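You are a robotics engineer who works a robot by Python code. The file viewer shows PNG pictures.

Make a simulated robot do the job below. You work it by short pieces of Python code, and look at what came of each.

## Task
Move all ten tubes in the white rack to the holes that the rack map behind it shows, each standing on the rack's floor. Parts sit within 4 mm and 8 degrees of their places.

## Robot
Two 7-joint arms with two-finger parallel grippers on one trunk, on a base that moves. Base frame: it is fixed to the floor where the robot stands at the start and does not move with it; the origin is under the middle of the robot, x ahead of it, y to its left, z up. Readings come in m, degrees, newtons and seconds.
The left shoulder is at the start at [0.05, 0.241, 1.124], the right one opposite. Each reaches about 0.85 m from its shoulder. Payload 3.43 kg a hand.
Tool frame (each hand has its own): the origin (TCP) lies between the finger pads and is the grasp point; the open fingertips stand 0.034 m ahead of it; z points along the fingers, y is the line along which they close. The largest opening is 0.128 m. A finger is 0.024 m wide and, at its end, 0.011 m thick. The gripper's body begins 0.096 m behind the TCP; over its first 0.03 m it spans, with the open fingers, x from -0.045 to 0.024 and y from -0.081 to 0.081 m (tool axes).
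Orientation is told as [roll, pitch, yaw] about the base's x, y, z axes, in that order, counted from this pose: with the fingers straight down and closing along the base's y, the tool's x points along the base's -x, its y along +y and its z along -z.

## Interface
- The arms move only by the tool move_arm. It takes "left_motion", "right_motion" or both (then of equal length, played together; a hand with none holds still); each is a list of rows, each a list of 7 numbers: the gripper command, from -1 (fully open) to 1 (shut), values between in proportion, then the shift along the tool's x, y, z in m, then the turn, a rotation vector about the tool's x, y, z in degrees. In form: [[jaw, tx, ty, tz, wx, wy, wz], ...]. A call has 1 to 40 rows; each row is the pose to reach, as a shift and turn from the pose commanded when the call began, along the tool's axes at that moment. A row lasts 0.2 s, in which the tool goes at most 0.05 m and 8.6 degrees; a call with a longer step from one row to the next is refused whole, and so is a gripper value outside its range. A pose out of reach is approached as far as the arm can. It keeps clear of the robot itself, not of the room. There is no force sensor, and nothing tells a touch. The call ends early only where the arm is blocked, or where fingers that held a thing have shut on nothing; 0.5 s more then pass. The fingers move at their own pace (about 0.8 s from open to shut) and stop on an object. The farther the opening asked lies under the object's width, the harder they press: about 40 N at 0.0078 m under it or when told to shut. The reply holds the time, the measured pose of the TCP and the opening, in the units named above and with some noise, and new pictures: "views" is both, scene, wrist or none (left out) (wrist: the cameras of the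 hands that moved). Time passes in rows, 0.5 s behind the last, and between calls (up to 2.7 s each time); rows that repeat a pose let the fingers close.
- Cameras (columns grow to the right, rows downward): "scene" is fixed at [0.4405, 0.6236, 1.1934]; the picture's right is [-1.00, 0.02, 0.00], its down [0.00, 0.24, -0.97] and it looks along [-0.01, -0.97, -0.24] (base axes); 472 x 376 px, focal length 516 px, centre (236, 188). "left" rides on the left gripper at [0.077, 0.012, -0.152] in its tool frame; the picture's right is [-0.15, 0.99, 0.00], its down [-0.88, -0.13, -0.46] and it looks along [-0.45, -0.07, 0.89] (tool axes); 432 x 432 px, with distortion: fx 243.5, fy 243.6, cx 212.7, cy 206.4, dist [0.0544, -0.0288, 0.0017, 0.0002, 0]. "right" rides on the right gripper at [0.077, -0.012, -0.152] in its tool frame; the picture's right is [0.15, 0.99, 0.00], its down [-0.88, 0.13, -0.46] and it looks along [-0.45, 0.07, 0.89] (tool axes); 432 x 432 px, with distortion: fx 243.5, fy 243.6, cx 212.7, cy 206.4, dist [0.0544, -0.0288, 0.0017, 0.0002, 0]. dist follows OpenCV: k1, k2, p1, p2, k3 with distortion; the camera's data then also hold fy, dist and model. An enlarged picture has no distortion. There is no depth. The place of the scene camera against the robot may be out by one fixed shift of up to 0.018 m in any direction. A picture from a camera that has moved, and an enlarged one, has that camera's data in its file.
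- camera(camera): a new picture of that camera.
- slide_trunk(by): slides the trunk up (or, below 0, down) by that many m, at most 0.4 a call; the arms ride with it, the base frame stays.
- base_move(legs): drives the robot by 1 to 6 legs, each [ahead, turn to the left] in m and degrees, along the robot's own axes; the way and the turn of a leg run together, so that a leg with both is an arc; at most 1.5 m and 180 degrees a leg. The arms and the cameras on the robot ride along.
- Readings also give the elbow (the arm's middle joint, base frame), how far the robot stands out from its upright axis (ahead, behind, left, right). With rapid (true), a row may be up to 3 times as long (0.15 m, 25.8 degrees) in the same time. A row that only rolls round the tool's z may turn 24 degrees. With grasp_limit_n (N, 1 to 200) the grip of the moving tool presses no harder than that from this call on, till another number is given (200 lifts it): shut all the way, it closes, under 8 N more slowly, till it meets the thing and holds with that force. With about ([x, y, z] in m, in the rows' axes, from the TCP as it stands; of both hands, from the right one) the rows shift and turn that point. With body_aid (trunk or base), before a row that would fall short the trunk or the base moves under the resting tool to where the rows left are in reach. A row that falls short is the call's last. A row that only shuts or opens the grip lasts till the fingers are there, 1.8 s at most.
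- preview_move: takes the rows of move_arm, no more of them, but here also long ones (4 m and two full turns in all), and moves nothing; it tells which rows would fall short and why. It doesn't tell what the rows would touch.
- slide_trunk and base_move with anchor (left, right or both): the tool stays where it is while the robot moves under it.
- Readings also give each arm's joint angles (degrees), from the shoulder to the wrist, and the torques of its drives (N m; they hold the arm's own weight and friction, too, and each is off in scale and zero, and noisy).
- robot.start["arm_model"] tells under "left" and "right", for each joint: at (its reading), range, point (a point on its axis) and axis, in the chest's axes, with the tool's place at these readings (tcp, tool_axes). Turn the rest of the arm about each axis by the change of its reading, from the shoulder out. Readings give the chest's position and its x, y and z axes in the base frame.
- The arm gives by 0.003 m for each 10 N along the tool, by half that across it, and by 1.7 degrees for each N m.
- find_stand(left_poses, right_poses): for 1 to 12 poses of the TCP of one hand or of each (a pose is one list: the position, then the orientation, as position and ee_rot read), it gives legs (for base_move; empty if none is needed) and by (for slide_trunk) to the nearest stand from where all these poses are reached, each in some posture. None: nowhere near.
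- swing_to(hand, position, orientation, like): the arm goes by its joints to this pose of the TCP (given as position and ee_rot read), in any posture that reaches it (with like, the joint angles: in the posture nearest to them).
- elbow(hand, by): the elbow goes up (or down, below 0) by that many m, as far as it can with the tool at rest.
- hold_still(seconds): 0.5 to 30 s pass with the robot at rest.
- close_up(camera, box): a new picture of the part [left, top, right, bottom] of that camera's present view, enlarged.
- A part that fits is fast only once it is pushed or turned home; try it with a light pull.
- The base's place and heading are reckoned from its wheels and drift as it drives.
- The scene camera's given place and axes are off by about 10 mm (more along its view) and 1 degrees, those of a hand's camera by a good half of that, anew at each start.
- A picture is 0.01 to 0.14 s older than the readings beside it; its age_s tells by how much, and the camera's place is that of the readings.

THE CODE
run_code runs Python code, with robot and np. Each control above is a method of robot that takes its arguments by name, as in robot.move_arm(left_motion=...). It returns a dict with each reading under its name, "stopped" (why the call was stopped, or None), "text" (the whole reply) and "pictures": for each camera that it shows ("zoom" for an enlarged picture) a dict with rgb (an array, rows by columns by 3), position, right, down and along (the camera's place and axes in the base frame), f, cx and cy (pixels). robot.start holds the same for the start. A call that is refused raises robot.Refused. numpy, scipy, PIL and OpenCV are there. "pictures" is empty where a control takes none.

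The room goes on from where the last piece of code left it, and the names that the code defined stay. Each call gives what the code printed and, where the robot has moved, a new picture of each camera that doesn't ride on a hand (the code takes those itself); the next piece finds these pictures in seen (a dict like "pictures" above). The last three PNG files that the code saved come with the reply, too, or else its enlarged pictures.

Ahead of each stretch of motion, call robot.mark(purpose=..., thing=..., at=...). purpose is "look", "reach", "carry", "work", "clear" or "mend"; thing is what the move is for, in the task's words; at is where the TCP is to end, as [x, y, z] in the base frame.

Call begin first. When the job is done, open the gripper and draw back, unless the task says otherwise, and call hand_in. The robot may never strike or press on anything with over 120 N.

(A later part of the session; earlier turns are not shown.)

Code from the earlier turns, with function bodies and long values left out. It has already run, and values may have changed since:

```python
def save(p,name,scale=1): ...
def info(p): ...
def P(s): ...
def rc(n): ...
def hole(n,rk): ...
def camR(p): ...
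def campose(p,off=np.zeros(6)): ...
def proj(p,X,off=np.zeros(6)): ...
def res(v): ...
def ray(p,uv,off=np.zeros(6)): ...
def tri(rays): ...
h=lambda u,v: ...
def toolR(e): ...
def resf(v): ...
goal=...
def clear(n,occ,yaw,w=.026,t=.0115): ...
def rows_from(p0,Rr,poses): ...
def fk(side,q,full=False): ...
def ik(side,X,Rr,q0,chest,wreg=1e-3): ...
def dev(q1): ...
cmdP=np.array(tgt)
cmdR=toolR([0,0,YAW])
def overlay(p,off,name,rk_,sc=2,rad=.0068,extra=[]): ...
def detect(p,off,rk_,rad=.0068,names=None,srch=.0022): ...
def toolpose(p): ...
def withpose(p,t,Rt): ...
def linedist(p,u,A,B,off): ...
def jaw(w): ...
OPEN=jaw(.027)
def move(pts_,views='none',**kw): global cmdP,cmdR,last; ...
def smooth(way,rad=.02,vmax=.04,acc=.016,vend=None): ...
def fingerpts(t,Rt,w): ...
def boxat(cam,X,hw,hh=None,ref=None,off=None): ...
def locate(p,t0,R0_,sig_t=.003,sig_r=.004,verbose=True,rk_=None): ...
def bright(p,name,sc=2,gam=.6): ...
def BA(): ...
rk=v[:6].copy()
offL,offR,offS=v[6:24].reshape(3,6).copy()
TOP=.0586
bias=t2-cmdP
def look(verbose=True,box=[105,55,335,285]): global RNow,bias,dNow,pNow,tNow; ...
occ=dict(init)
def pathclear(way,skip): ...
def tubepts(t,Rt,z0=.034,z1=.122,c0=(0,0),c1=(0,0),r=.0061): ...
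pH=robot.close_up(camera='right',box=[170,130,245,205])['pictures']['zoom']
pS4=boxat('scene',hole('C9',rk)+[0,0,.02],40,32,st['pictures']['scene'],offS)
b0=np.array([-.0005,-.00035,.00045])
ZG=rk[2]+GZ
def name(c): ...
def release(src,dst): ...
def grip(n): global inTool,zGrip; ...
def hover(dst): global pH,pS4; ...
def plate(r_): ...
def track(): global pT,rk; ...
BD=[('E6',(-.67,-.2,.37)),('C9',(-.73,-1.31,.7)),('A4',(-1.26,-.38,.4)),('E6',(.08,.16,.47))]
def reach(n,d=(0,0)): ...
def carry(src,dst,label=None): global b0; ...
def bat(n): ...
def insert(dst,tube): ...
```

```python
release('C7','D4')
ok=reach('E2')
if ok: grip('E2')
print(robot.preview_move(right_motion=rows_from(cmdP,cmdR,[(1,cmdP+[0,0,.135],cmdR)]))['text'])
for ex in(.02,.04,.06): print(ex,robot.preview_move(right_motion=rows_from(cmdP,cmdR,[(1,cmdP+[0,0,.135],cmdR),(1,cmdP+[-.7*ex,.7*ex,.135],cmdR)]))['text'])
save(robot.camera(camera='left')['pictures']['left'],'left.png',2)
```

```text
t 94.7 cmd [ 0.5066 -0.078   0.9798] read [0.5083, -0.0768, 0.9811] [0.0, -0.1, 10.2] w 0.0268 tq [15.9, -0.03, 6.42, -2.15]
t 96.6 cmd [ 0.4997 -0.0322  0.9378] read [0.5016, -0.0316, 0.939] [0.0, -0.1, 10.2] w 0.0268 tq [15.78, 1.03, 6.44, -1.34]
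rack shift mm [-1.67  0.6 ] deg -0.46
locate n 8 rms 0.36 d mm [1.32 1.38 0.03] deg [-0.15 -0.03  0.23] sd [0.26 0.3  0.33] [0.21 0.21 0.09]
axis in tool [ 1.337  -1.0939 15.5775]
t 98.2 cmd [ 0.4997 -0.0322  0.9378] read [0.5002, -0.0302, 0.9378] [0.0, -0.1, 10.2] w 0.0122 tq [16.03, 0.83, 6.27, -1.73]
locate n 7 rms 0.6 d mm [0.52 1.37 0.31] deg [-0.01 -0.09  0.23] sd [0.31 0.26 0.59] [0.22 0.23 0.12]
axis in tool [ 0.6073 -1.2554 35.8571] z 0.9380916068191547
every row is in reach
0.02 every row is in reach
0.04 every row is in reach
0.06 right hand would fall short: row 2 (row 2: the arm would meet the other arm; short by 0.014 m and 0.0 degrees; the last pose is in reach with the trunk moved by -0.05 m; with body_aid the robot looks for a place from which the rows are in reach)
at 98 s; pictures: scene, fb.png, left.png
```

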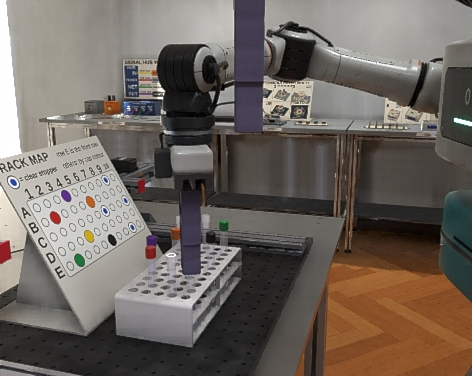

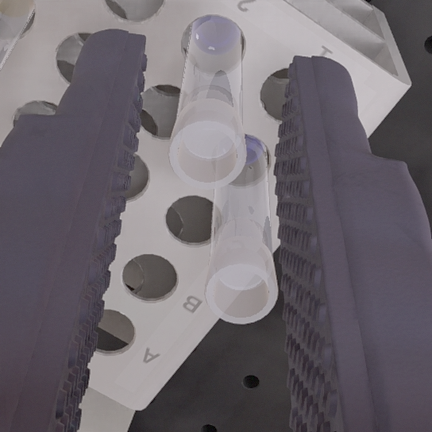

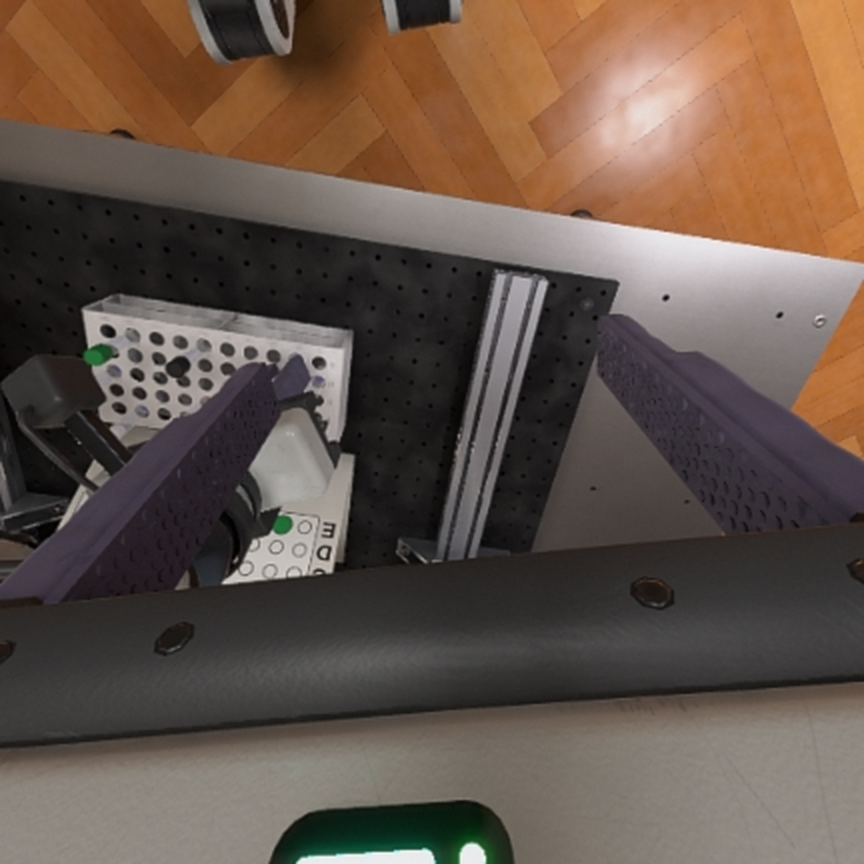

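```python
carry('E2','C7')
```

```text
path clearance -0.00991524358965103 high
t 101.3 cmd [ 0.5074 -0.1443  1.0017] read [0.5088, -0.1452, 1.0005] [0.0, -0.1, 10.2] w 0.0121 tq [15.45, -1.0, 6.71, -1.45]
rack shift mm [-1.93  0.41] deg -0.55
locate n 25 rms 0.37 d mm [ 1.75  0.27 -1.01] deg [ 0.   -0.02  0.13] sd [0.37 0.27 0.2 ] [0.11 0.17 0.03]
hole in tool [  2.6103  -0.0572 128.4074]
at 101 s; pictures: scene, fa.png, fs.png
```

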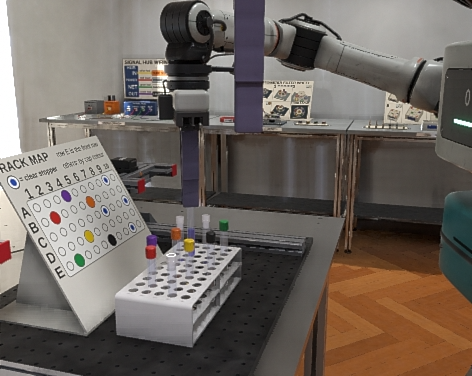

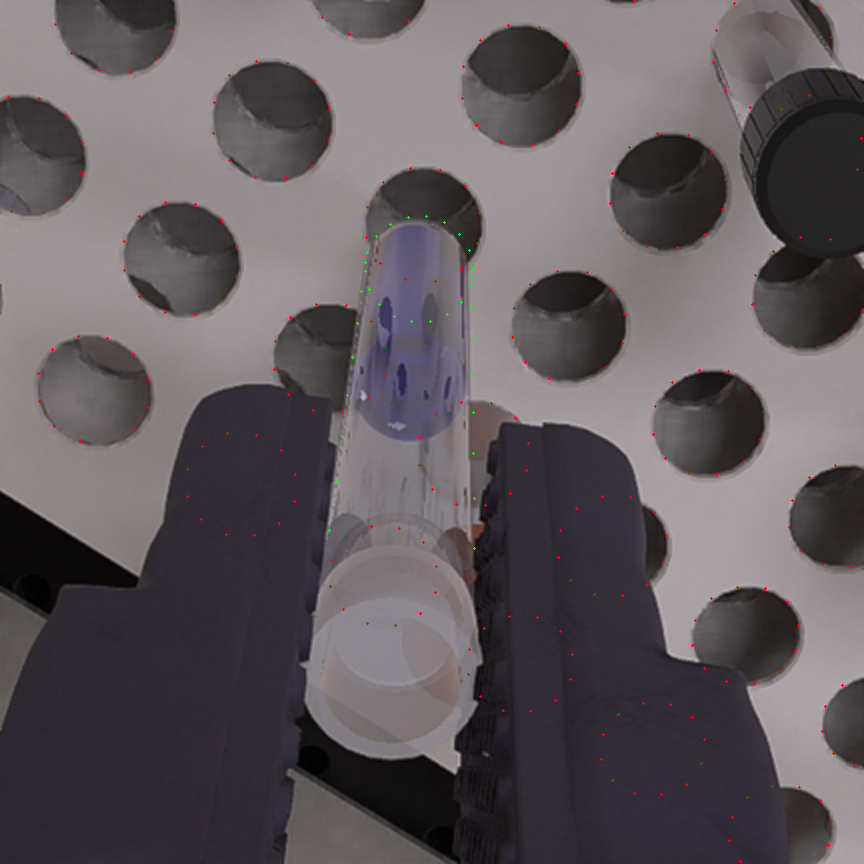

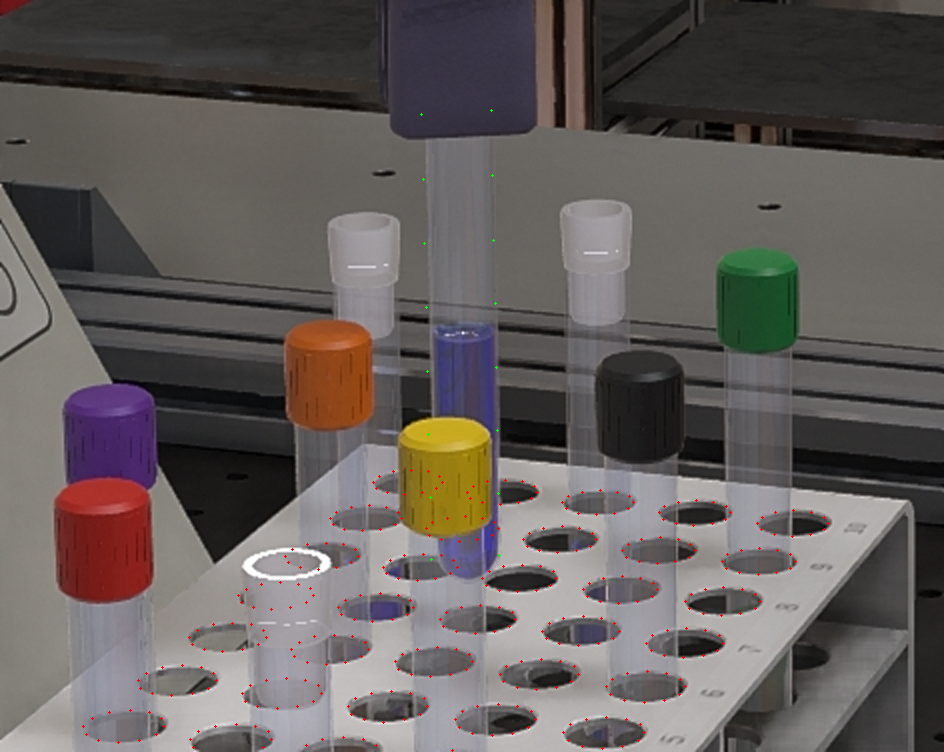

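```python
insert('C7',(1.0,-.3))
```

```text
correction mm [-1.3  0. ] [-0.8  0.1]
t 103.5 cmd [ 0.5066 -0.1443  0.9379] read [0.508, -0.1444, 0.938] [0.0, -0.1, 10.2] w 0.0121 tq [15.08, -0.79, 6.69, -1.76]
rack shift mm [-1.89  0.39] deg -0.52
locate n 20 rms 0.61 d mm [1.07 0.18 0.8 ] deg [-0.12 -0.06  0.18] sd [0.18 0.14 0.17] [0.11 0.15 0.03]
hole in tool [ 1.0961 -0.188  66.4788] z over grip z 0.621498821339328
at 104 s; pictures: scene, fa.png
```

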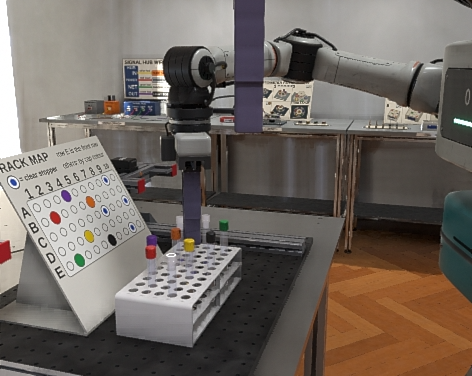

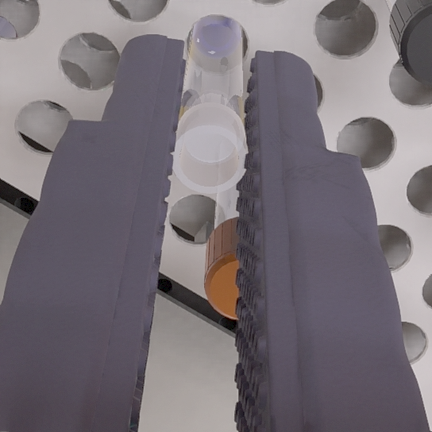

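```python
release('E2','C7')
if reach('E9'): grip('E9'); carry('E9','E2')
```

```text
t 105.4 cmd [ 0.5066 -0.1443  0.9798] read [0.506, -0.1454, 0.9784] [0.0, -0.1, 10.2] w 0.0271 tq [15.23, -0.89, 6.67, -1.44]
t 107.5 cmd [ 0.4566 -0.1734  0.9375] read [0.4583, -0.1731, 0.9373] [0.0, -0.1, 10.2] w 0.0271 tq [13.43, -0.35, 6.53, -1.12]
rack shift mm [-1.83  0.38] deg -0.49
locate n 7 rms 0.36 d mm [ 1.5  -0.49 -0.37] deg [-0.06 -0.07  0.26] sd [0.27 0.2  0.46] [0.15 0.2  0.07]
axis in tool [ 1.1734  0.6744 14.8902]
t 109.4 cmd [ 0.4566 -0.1734  0.9375] read [0.4579, -0.1733, 0.9373] [0.0, -0.1, 10.2] w 0.014 tq [13.72, -0.82, 6.66, -1.38]
locate n 7 rms 0.3 d mm [ 2.33 -0.53 -0.77] deg [-0.05 -0.13  0.23] sd [0.34 0.24 0.79] [0.19 0.19 0.08]
axis in tool [ 2.0385  0.8828 34.4916] z 0.9367308657969224
path clearance -0.013599999999999985 high
t 112.9 cmd [ 0.5014 -0.0323  1.0018] read [0.5019, -0.0311, 1.0] [0.2, -0.1, 10.2] w 0.014 tq [15.74, 1.21, 6.25, -2.12]
rack shift mm [-2.73 -0.32] deg -0.49
locate n 16 rms 0.55 d mm [-0.4   0.71 -1.11] deg [ 0.07 -0.09  0.19] sd [0.44 0.47 0.38] [0.2  0.19 0.07]
hole in tool [  2.5394  -1.2086 128.4308]
at 113 s; pictures: scene, fb.png, fa.png, fs.png
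```

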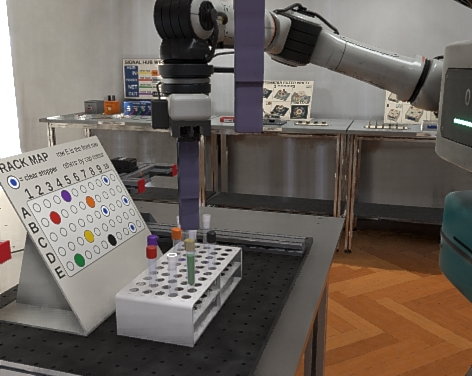

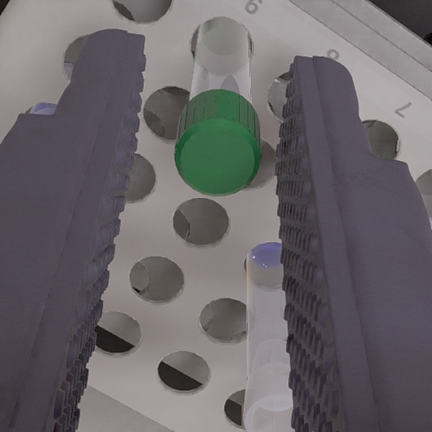

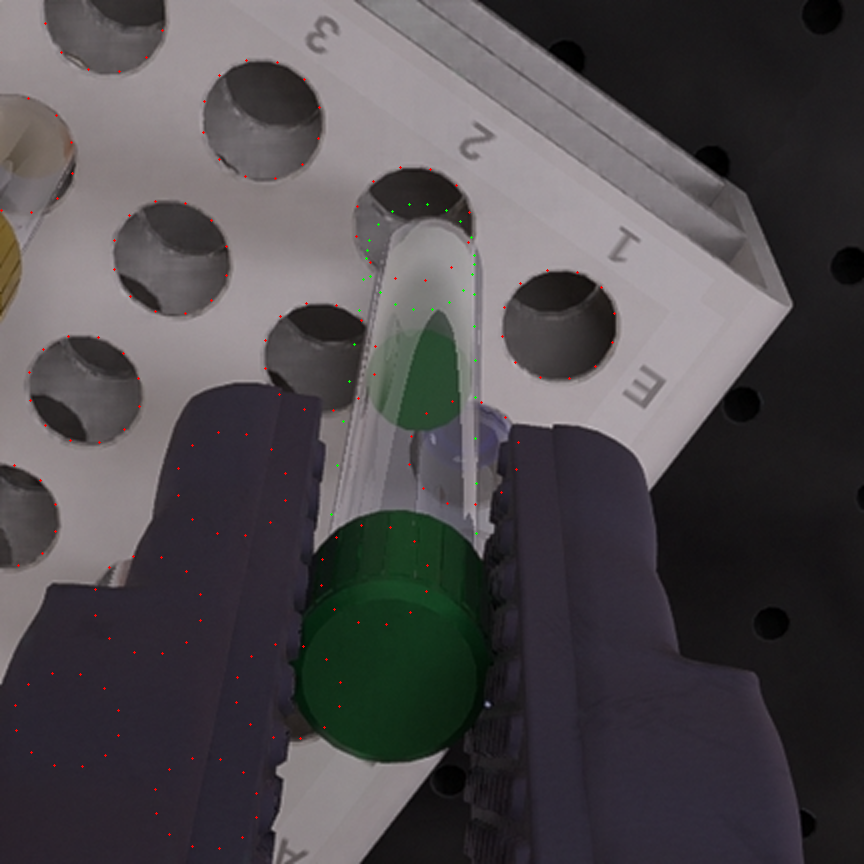

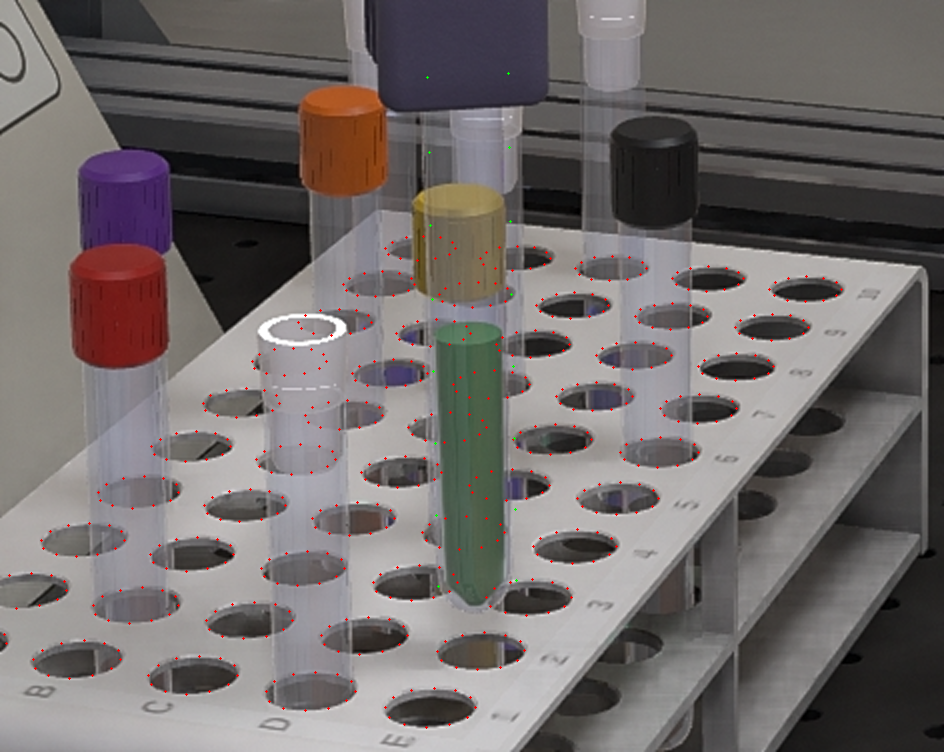

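```python
pHc=withpose(pH,tNow,RNow)
Xt,e=tri([ray(pHc,h(428,272),offR),ray(pS4,h(475,573),offS)]); Xh,e2=tri([ray(pHc,h(414,225),offR),ray(pS4,h(482,651),offS)])
print(RNow.T@(Xt-tNow)*1000,e,RNow.T@(Xh-tNow)*1000,e2)
def insert(dst,tube,lean=0.):
    T=hole(dst,rk)-cmdR@np.array([tube[0]/1000,tube[1]/1000,0])-b0; zend=zGrip-b0[2]
    Tn=hole(dst,rk)-RNow@np.array([tube[0]/1000,tube[1]/1000,.12])-bias   # by the present error
    T,Tn=.5*Tn+.5*T+[lean/1000,0,0],.8*Tn+.2*T
    print('correction mm',((Tn-cmdP)[:2]*1000).round(1),((T-cmdP)[:2]*1000).round(1))
    zs=cmdP[2]+(zend-cmdP[2])*np.array([2,7,14,23,32,42,52,59,63,64])/64
    fr=[0,0,.3,.7,1,1,1,1,1,1]
    move([(1.,np.r_[(Tn*(1-a)+T*a)[:2],z]) for z,a in zip(zs,fr)])
    track(); look(); print('hole in tool',RNow.T@(hole(dst,rk)-tNow)*1000,'z over grip z',(tNow[2]-zGrip)*1000); BD.append((dst,bias*1000))
    pG=robot.close_up(camera='right',box=[155,160,255,260])['pictures']['zoom']; bright(pG,'fa.png',1)
insert('E2',(1.5,1.0),lean=.8)
```

```text
[  1.386    1.0815 114.2615] [0.0003, 0.0003] [  2.6063  -0.9854 128.3866] [0.0001, 0.0001]
correction mm [-0.7 -2.2] [-0.1 -2.1]
t 115.7 cmd [ 0.5012 -0.0344  0.9367] read [0.5006, -0.034, 0.9373] [0.0, -0.1, 9.9] w 0.014 tq [15.36, 0.19, 6.54, -1.82]
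rack shift mm [-1.95 -0.3 ] deg -0.66
locate n 8 rms 0.39 d mm [-0.41  1.05  0.88] deg [-0.07 -0.06  0.3 ] sd [0.27 0.25 0.37] [0.19 0.21 0.09]
hole in tool [ 0.8966  0.5516 65.3181] z over grip z 0.8227577194763747
at 116 s; pictures: scene, fa.png
```

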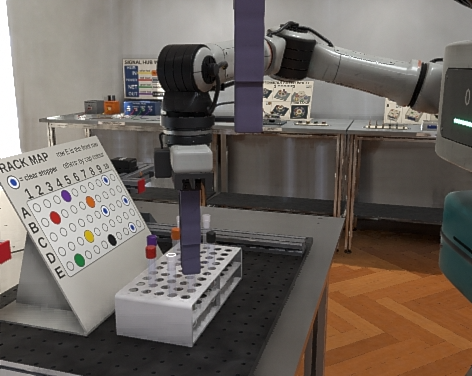

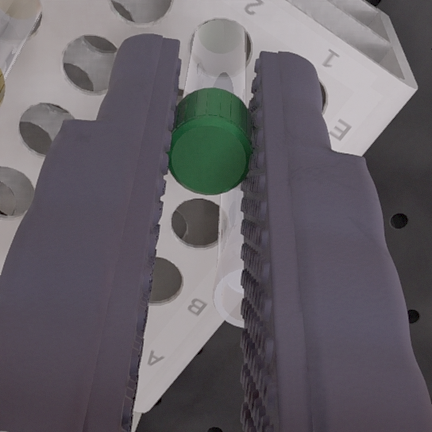

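```python
release('E9','E2')
if reach('D1'): grip('D1'); carry('D1','E9')
```

```text
t 117.5 cmd [ 0.5012 -0.0344  0.9798] read [0.5008, -0.0331, 0.98] [0.1, 0.0, 9.9] w 0.0268 tq [15.78, 0.5, 6.23, -2.29]
t 119.1 cmd [ 0.5245 -0.019   0.9377] read [0.5245, -0.0183, 0.9397] [0.1, 0.0, 9.9] w 0.0268 tq [16.58, 0.8, 5.9, -1.63]
rack shift mm [-2.19 -0.29] deg -0.81
locate n 11 rms 0.82 d mm [1.03 0.52 0.92] deg [0.07 0.01 0.09] sd [0.23 0.26 0.34] [0.22 0.18 0.07]
axis in tool [ 0.6526 -0.0614 16.3752]
t 120.8 cmd [ 0.5245 -0.019   0.9377] read [0.5245, -0.0183, 0.9398] [0.1, 0.0, 9.9] w 0.0121 tq [16.56, 0.9, 6.08, -1.72]
locate n 12 rms 0.76 d mm [1.08 0.61 0.98] deg [0.05 0.02 0.07] sd [0.23 0.25 0.34] [0.21 0.18 0.07]
axis in tool [ 0.7081 -0.1523 36.4371] z 0.9386712497372887
path clearance -0.006274884066105232 high
t 124.3 cmd [ 0.4565 -0.1736  1.0016] read [0.4576, -0.1734, 1.0018] [0.0, 0.0, 9.9] w 0.0121 tq [13.7, -0.6, 6.63, -1.83]
rack shift mm [-2.17 -0.3 ] deg -0.79
locate n 13 rms 0.46 d mm [1.76 0.01 0.96] deg [-0.01 -0.04  0.08] sd [0.4  0.38 0.51] [0.17 0.17 0.05]
hole in tool [  2.181    0.1833 130.2899]
at 124 s; pictures: scene, fb.png, fa.png, fs.png
```

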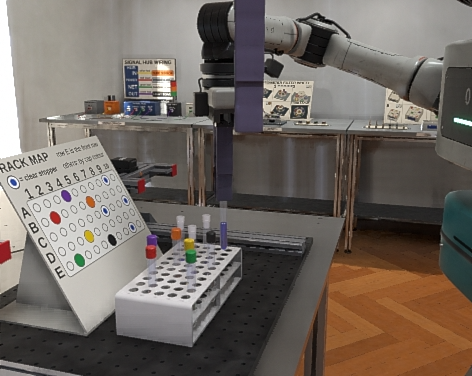

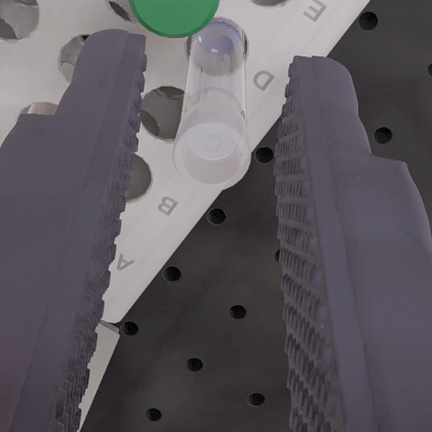

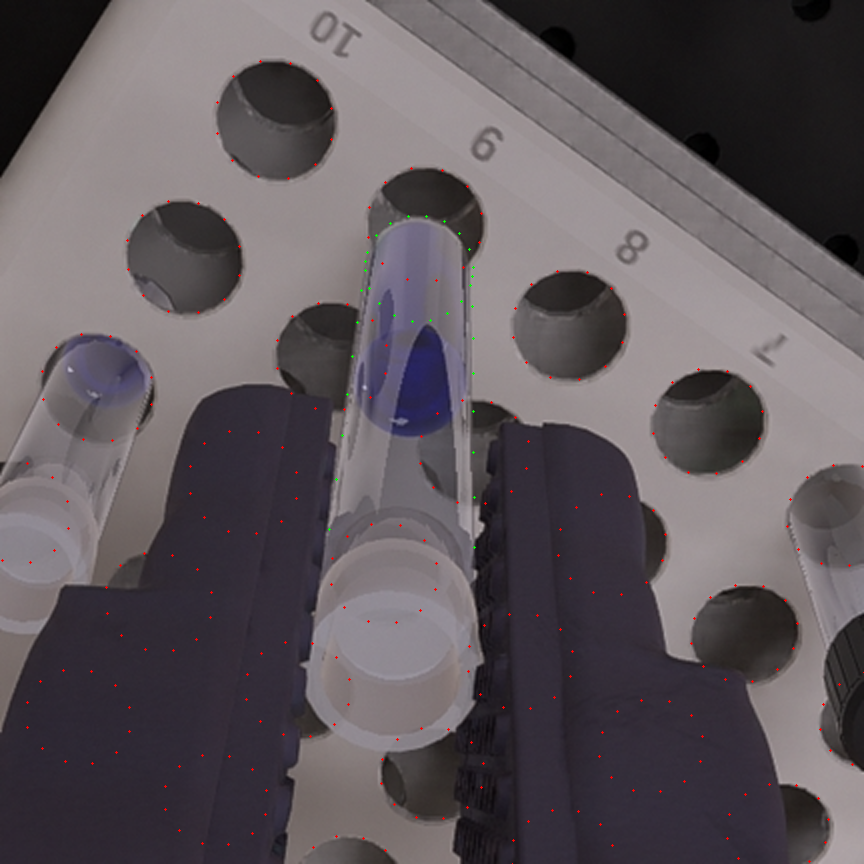

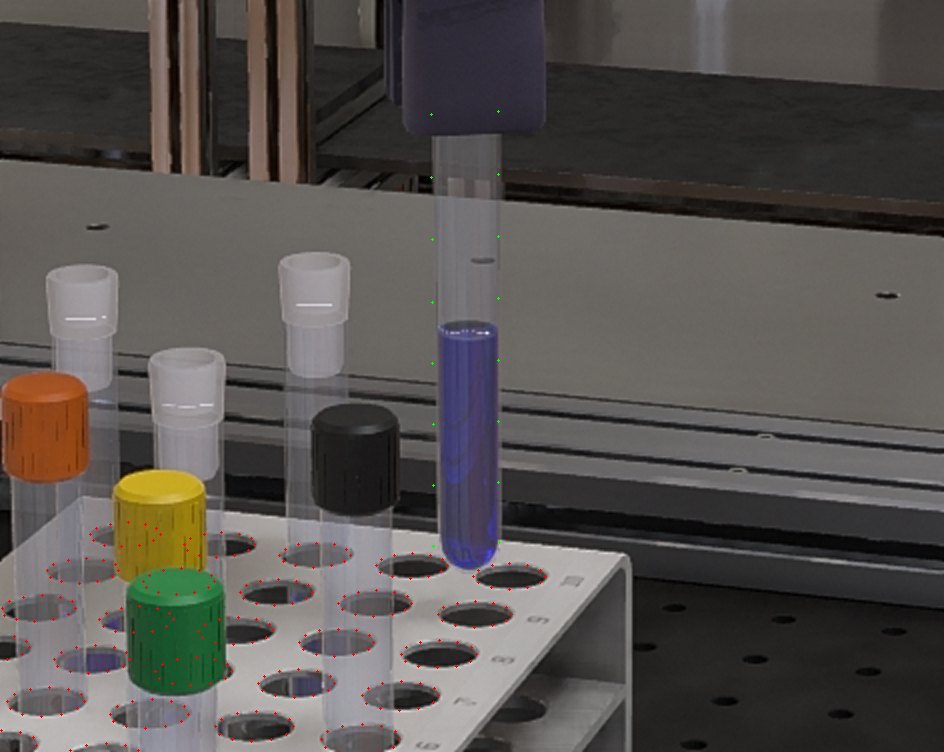

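```python
insert('E9',(1.2,-.1),lean=.3)
```

```text
correction mm [-0.7  0.1] [0.1 0.1]
t 126.7 cmd [ 0.4566 -0.1735  0.9384] read [0.4572, -0.1735, 0.9389] [0.1, -0.1, 9.9] w 0.0121 tq [13.02, -0.28, 6.33, -1.41]
rack shift mm [-2.15 -0.31] deg -0.79
locate n 6 rms 0.48 d mm [0.48 0.09 0.29] deg [-0.02 -0.08  0.07] sd [0.25 0.23 0.51] [0.19 0.18 0.07]
hole in tool [ 0.9897 -0.2431 66.459 ] z over grip z 0.022918926931847494
at 127 s; pictures: scene, fa.png
```

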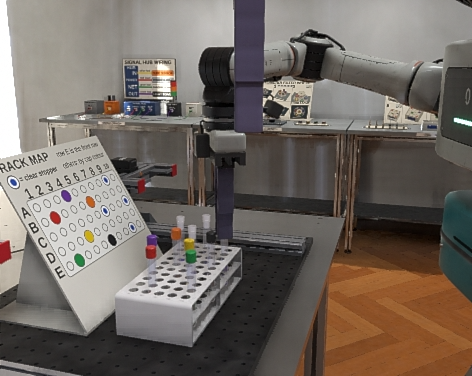

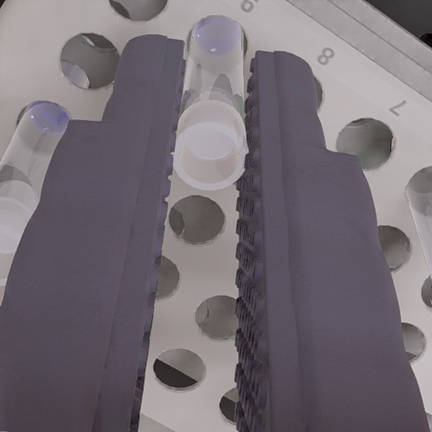

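```python
occ['E9']=occ.pop('D1'); print(occ==goal)
T=np.array([.435,-.15,1.075])
path=smooth([cmdP,cmdP+[0,0,.08],T],rad=.025,vmax=.028,acc=.012)
rows=[(OPEN,cmdP)]+[(float(OPEN+(-1-OPEN)*np.clip((p_[2]-ZG-.055)/.07,0,1)),p_) for p_ in path]
pv=robot.preview_move(right_motion=rows_from(cmdP,cmdR,[(j,p_,cmdR) for j,p_ in rows]))['text']; print(pv)
assert 'every row' in pv
robot.mark(purpose='clear',thing='clear-stoppered tube in hole E9',at=[float(a) for a in T])
move(rows)
track(); look()
caps=np.array([hole(n,rk)+[.0072*np.cos(a),.0072*np.sin(a),TOP-.0007] for n in goal for a in np.arange(0,6.28,.4)])
pE=boxat('right',np.r_[rk[:2],.89],88,88,withpose(robot.camera(camera='right')['pictures']['right'],tNow,RNow),offR)
overlay(withpose(pE,tNow,RNow),offR,'ov.png',rk,extra=[(caps,(0,255,0))])
pE2=robot.close_up(camera='scene',box=[125,205,250,305])['pictures']['zoom']; overlay(pE2,offS,'fs.png',rk,extra=[(caps,(0,255,0))])
save(robot.close_up(camera='scene',box=[0,135,250,350])['pictures']['zoom'],'all.png',2)
```

```text
True
every row is in reach
t 129.2 cmd [ 0.435 -0.15   1.075] read [0.4339, -0.1494, 1.0762] [-0.1, 0.1, 10.0] w 0.1276 tq [12.89, -1.44, 6.27, -2.87]
rack shift mm [-2.18 -0.3 ] deg -0.81
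locate n 28 rms 0.38 d mm [-1.74  0.44  0.13] deg [-0.05 -0.04  0.05] sd [0.56 0.53 0.45] [0.14 0.17 0.05]
at 129 s; pictures: scene, ov.png, fs.png, all.png
```

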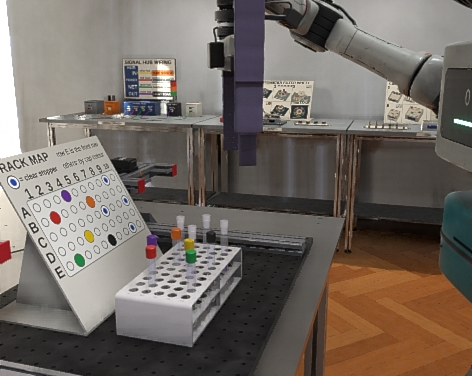

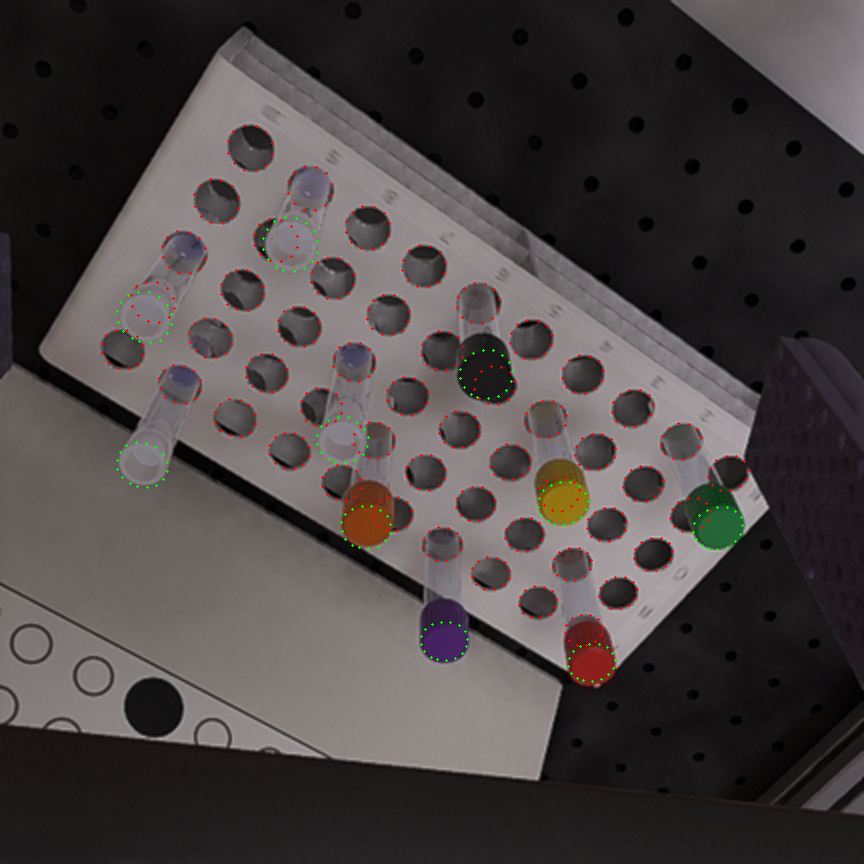

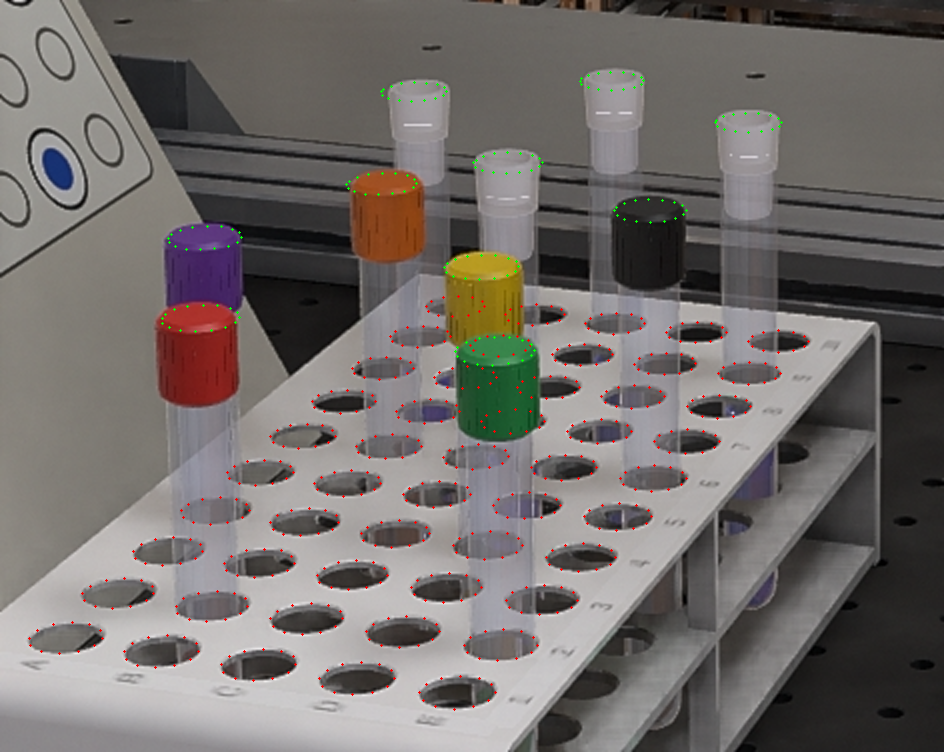

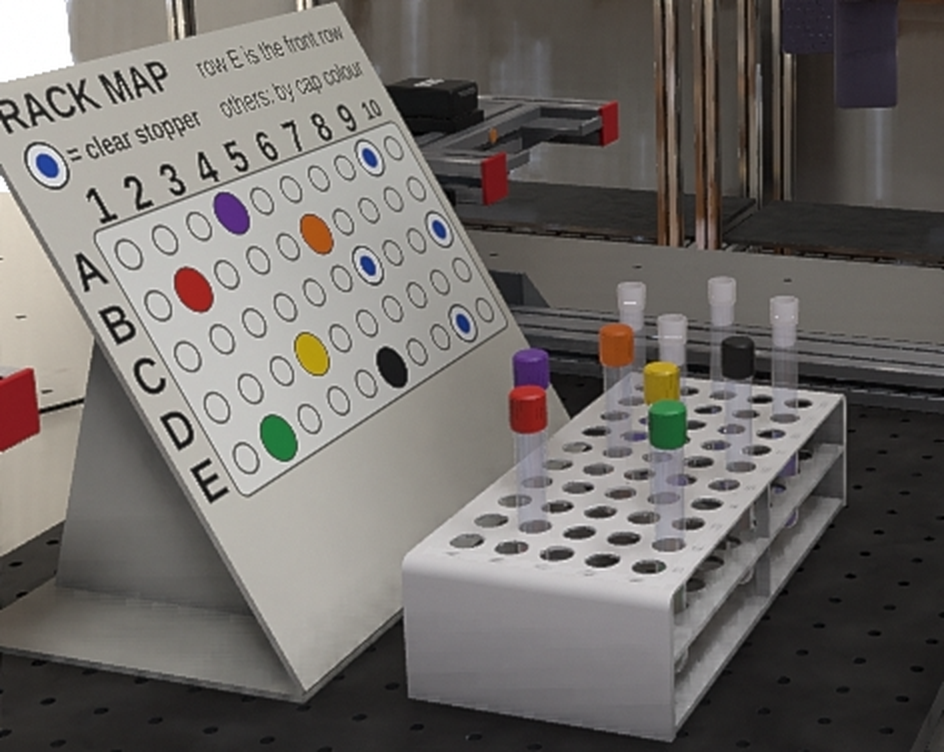

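Request:
hand_in()

```text
Handed in.
```

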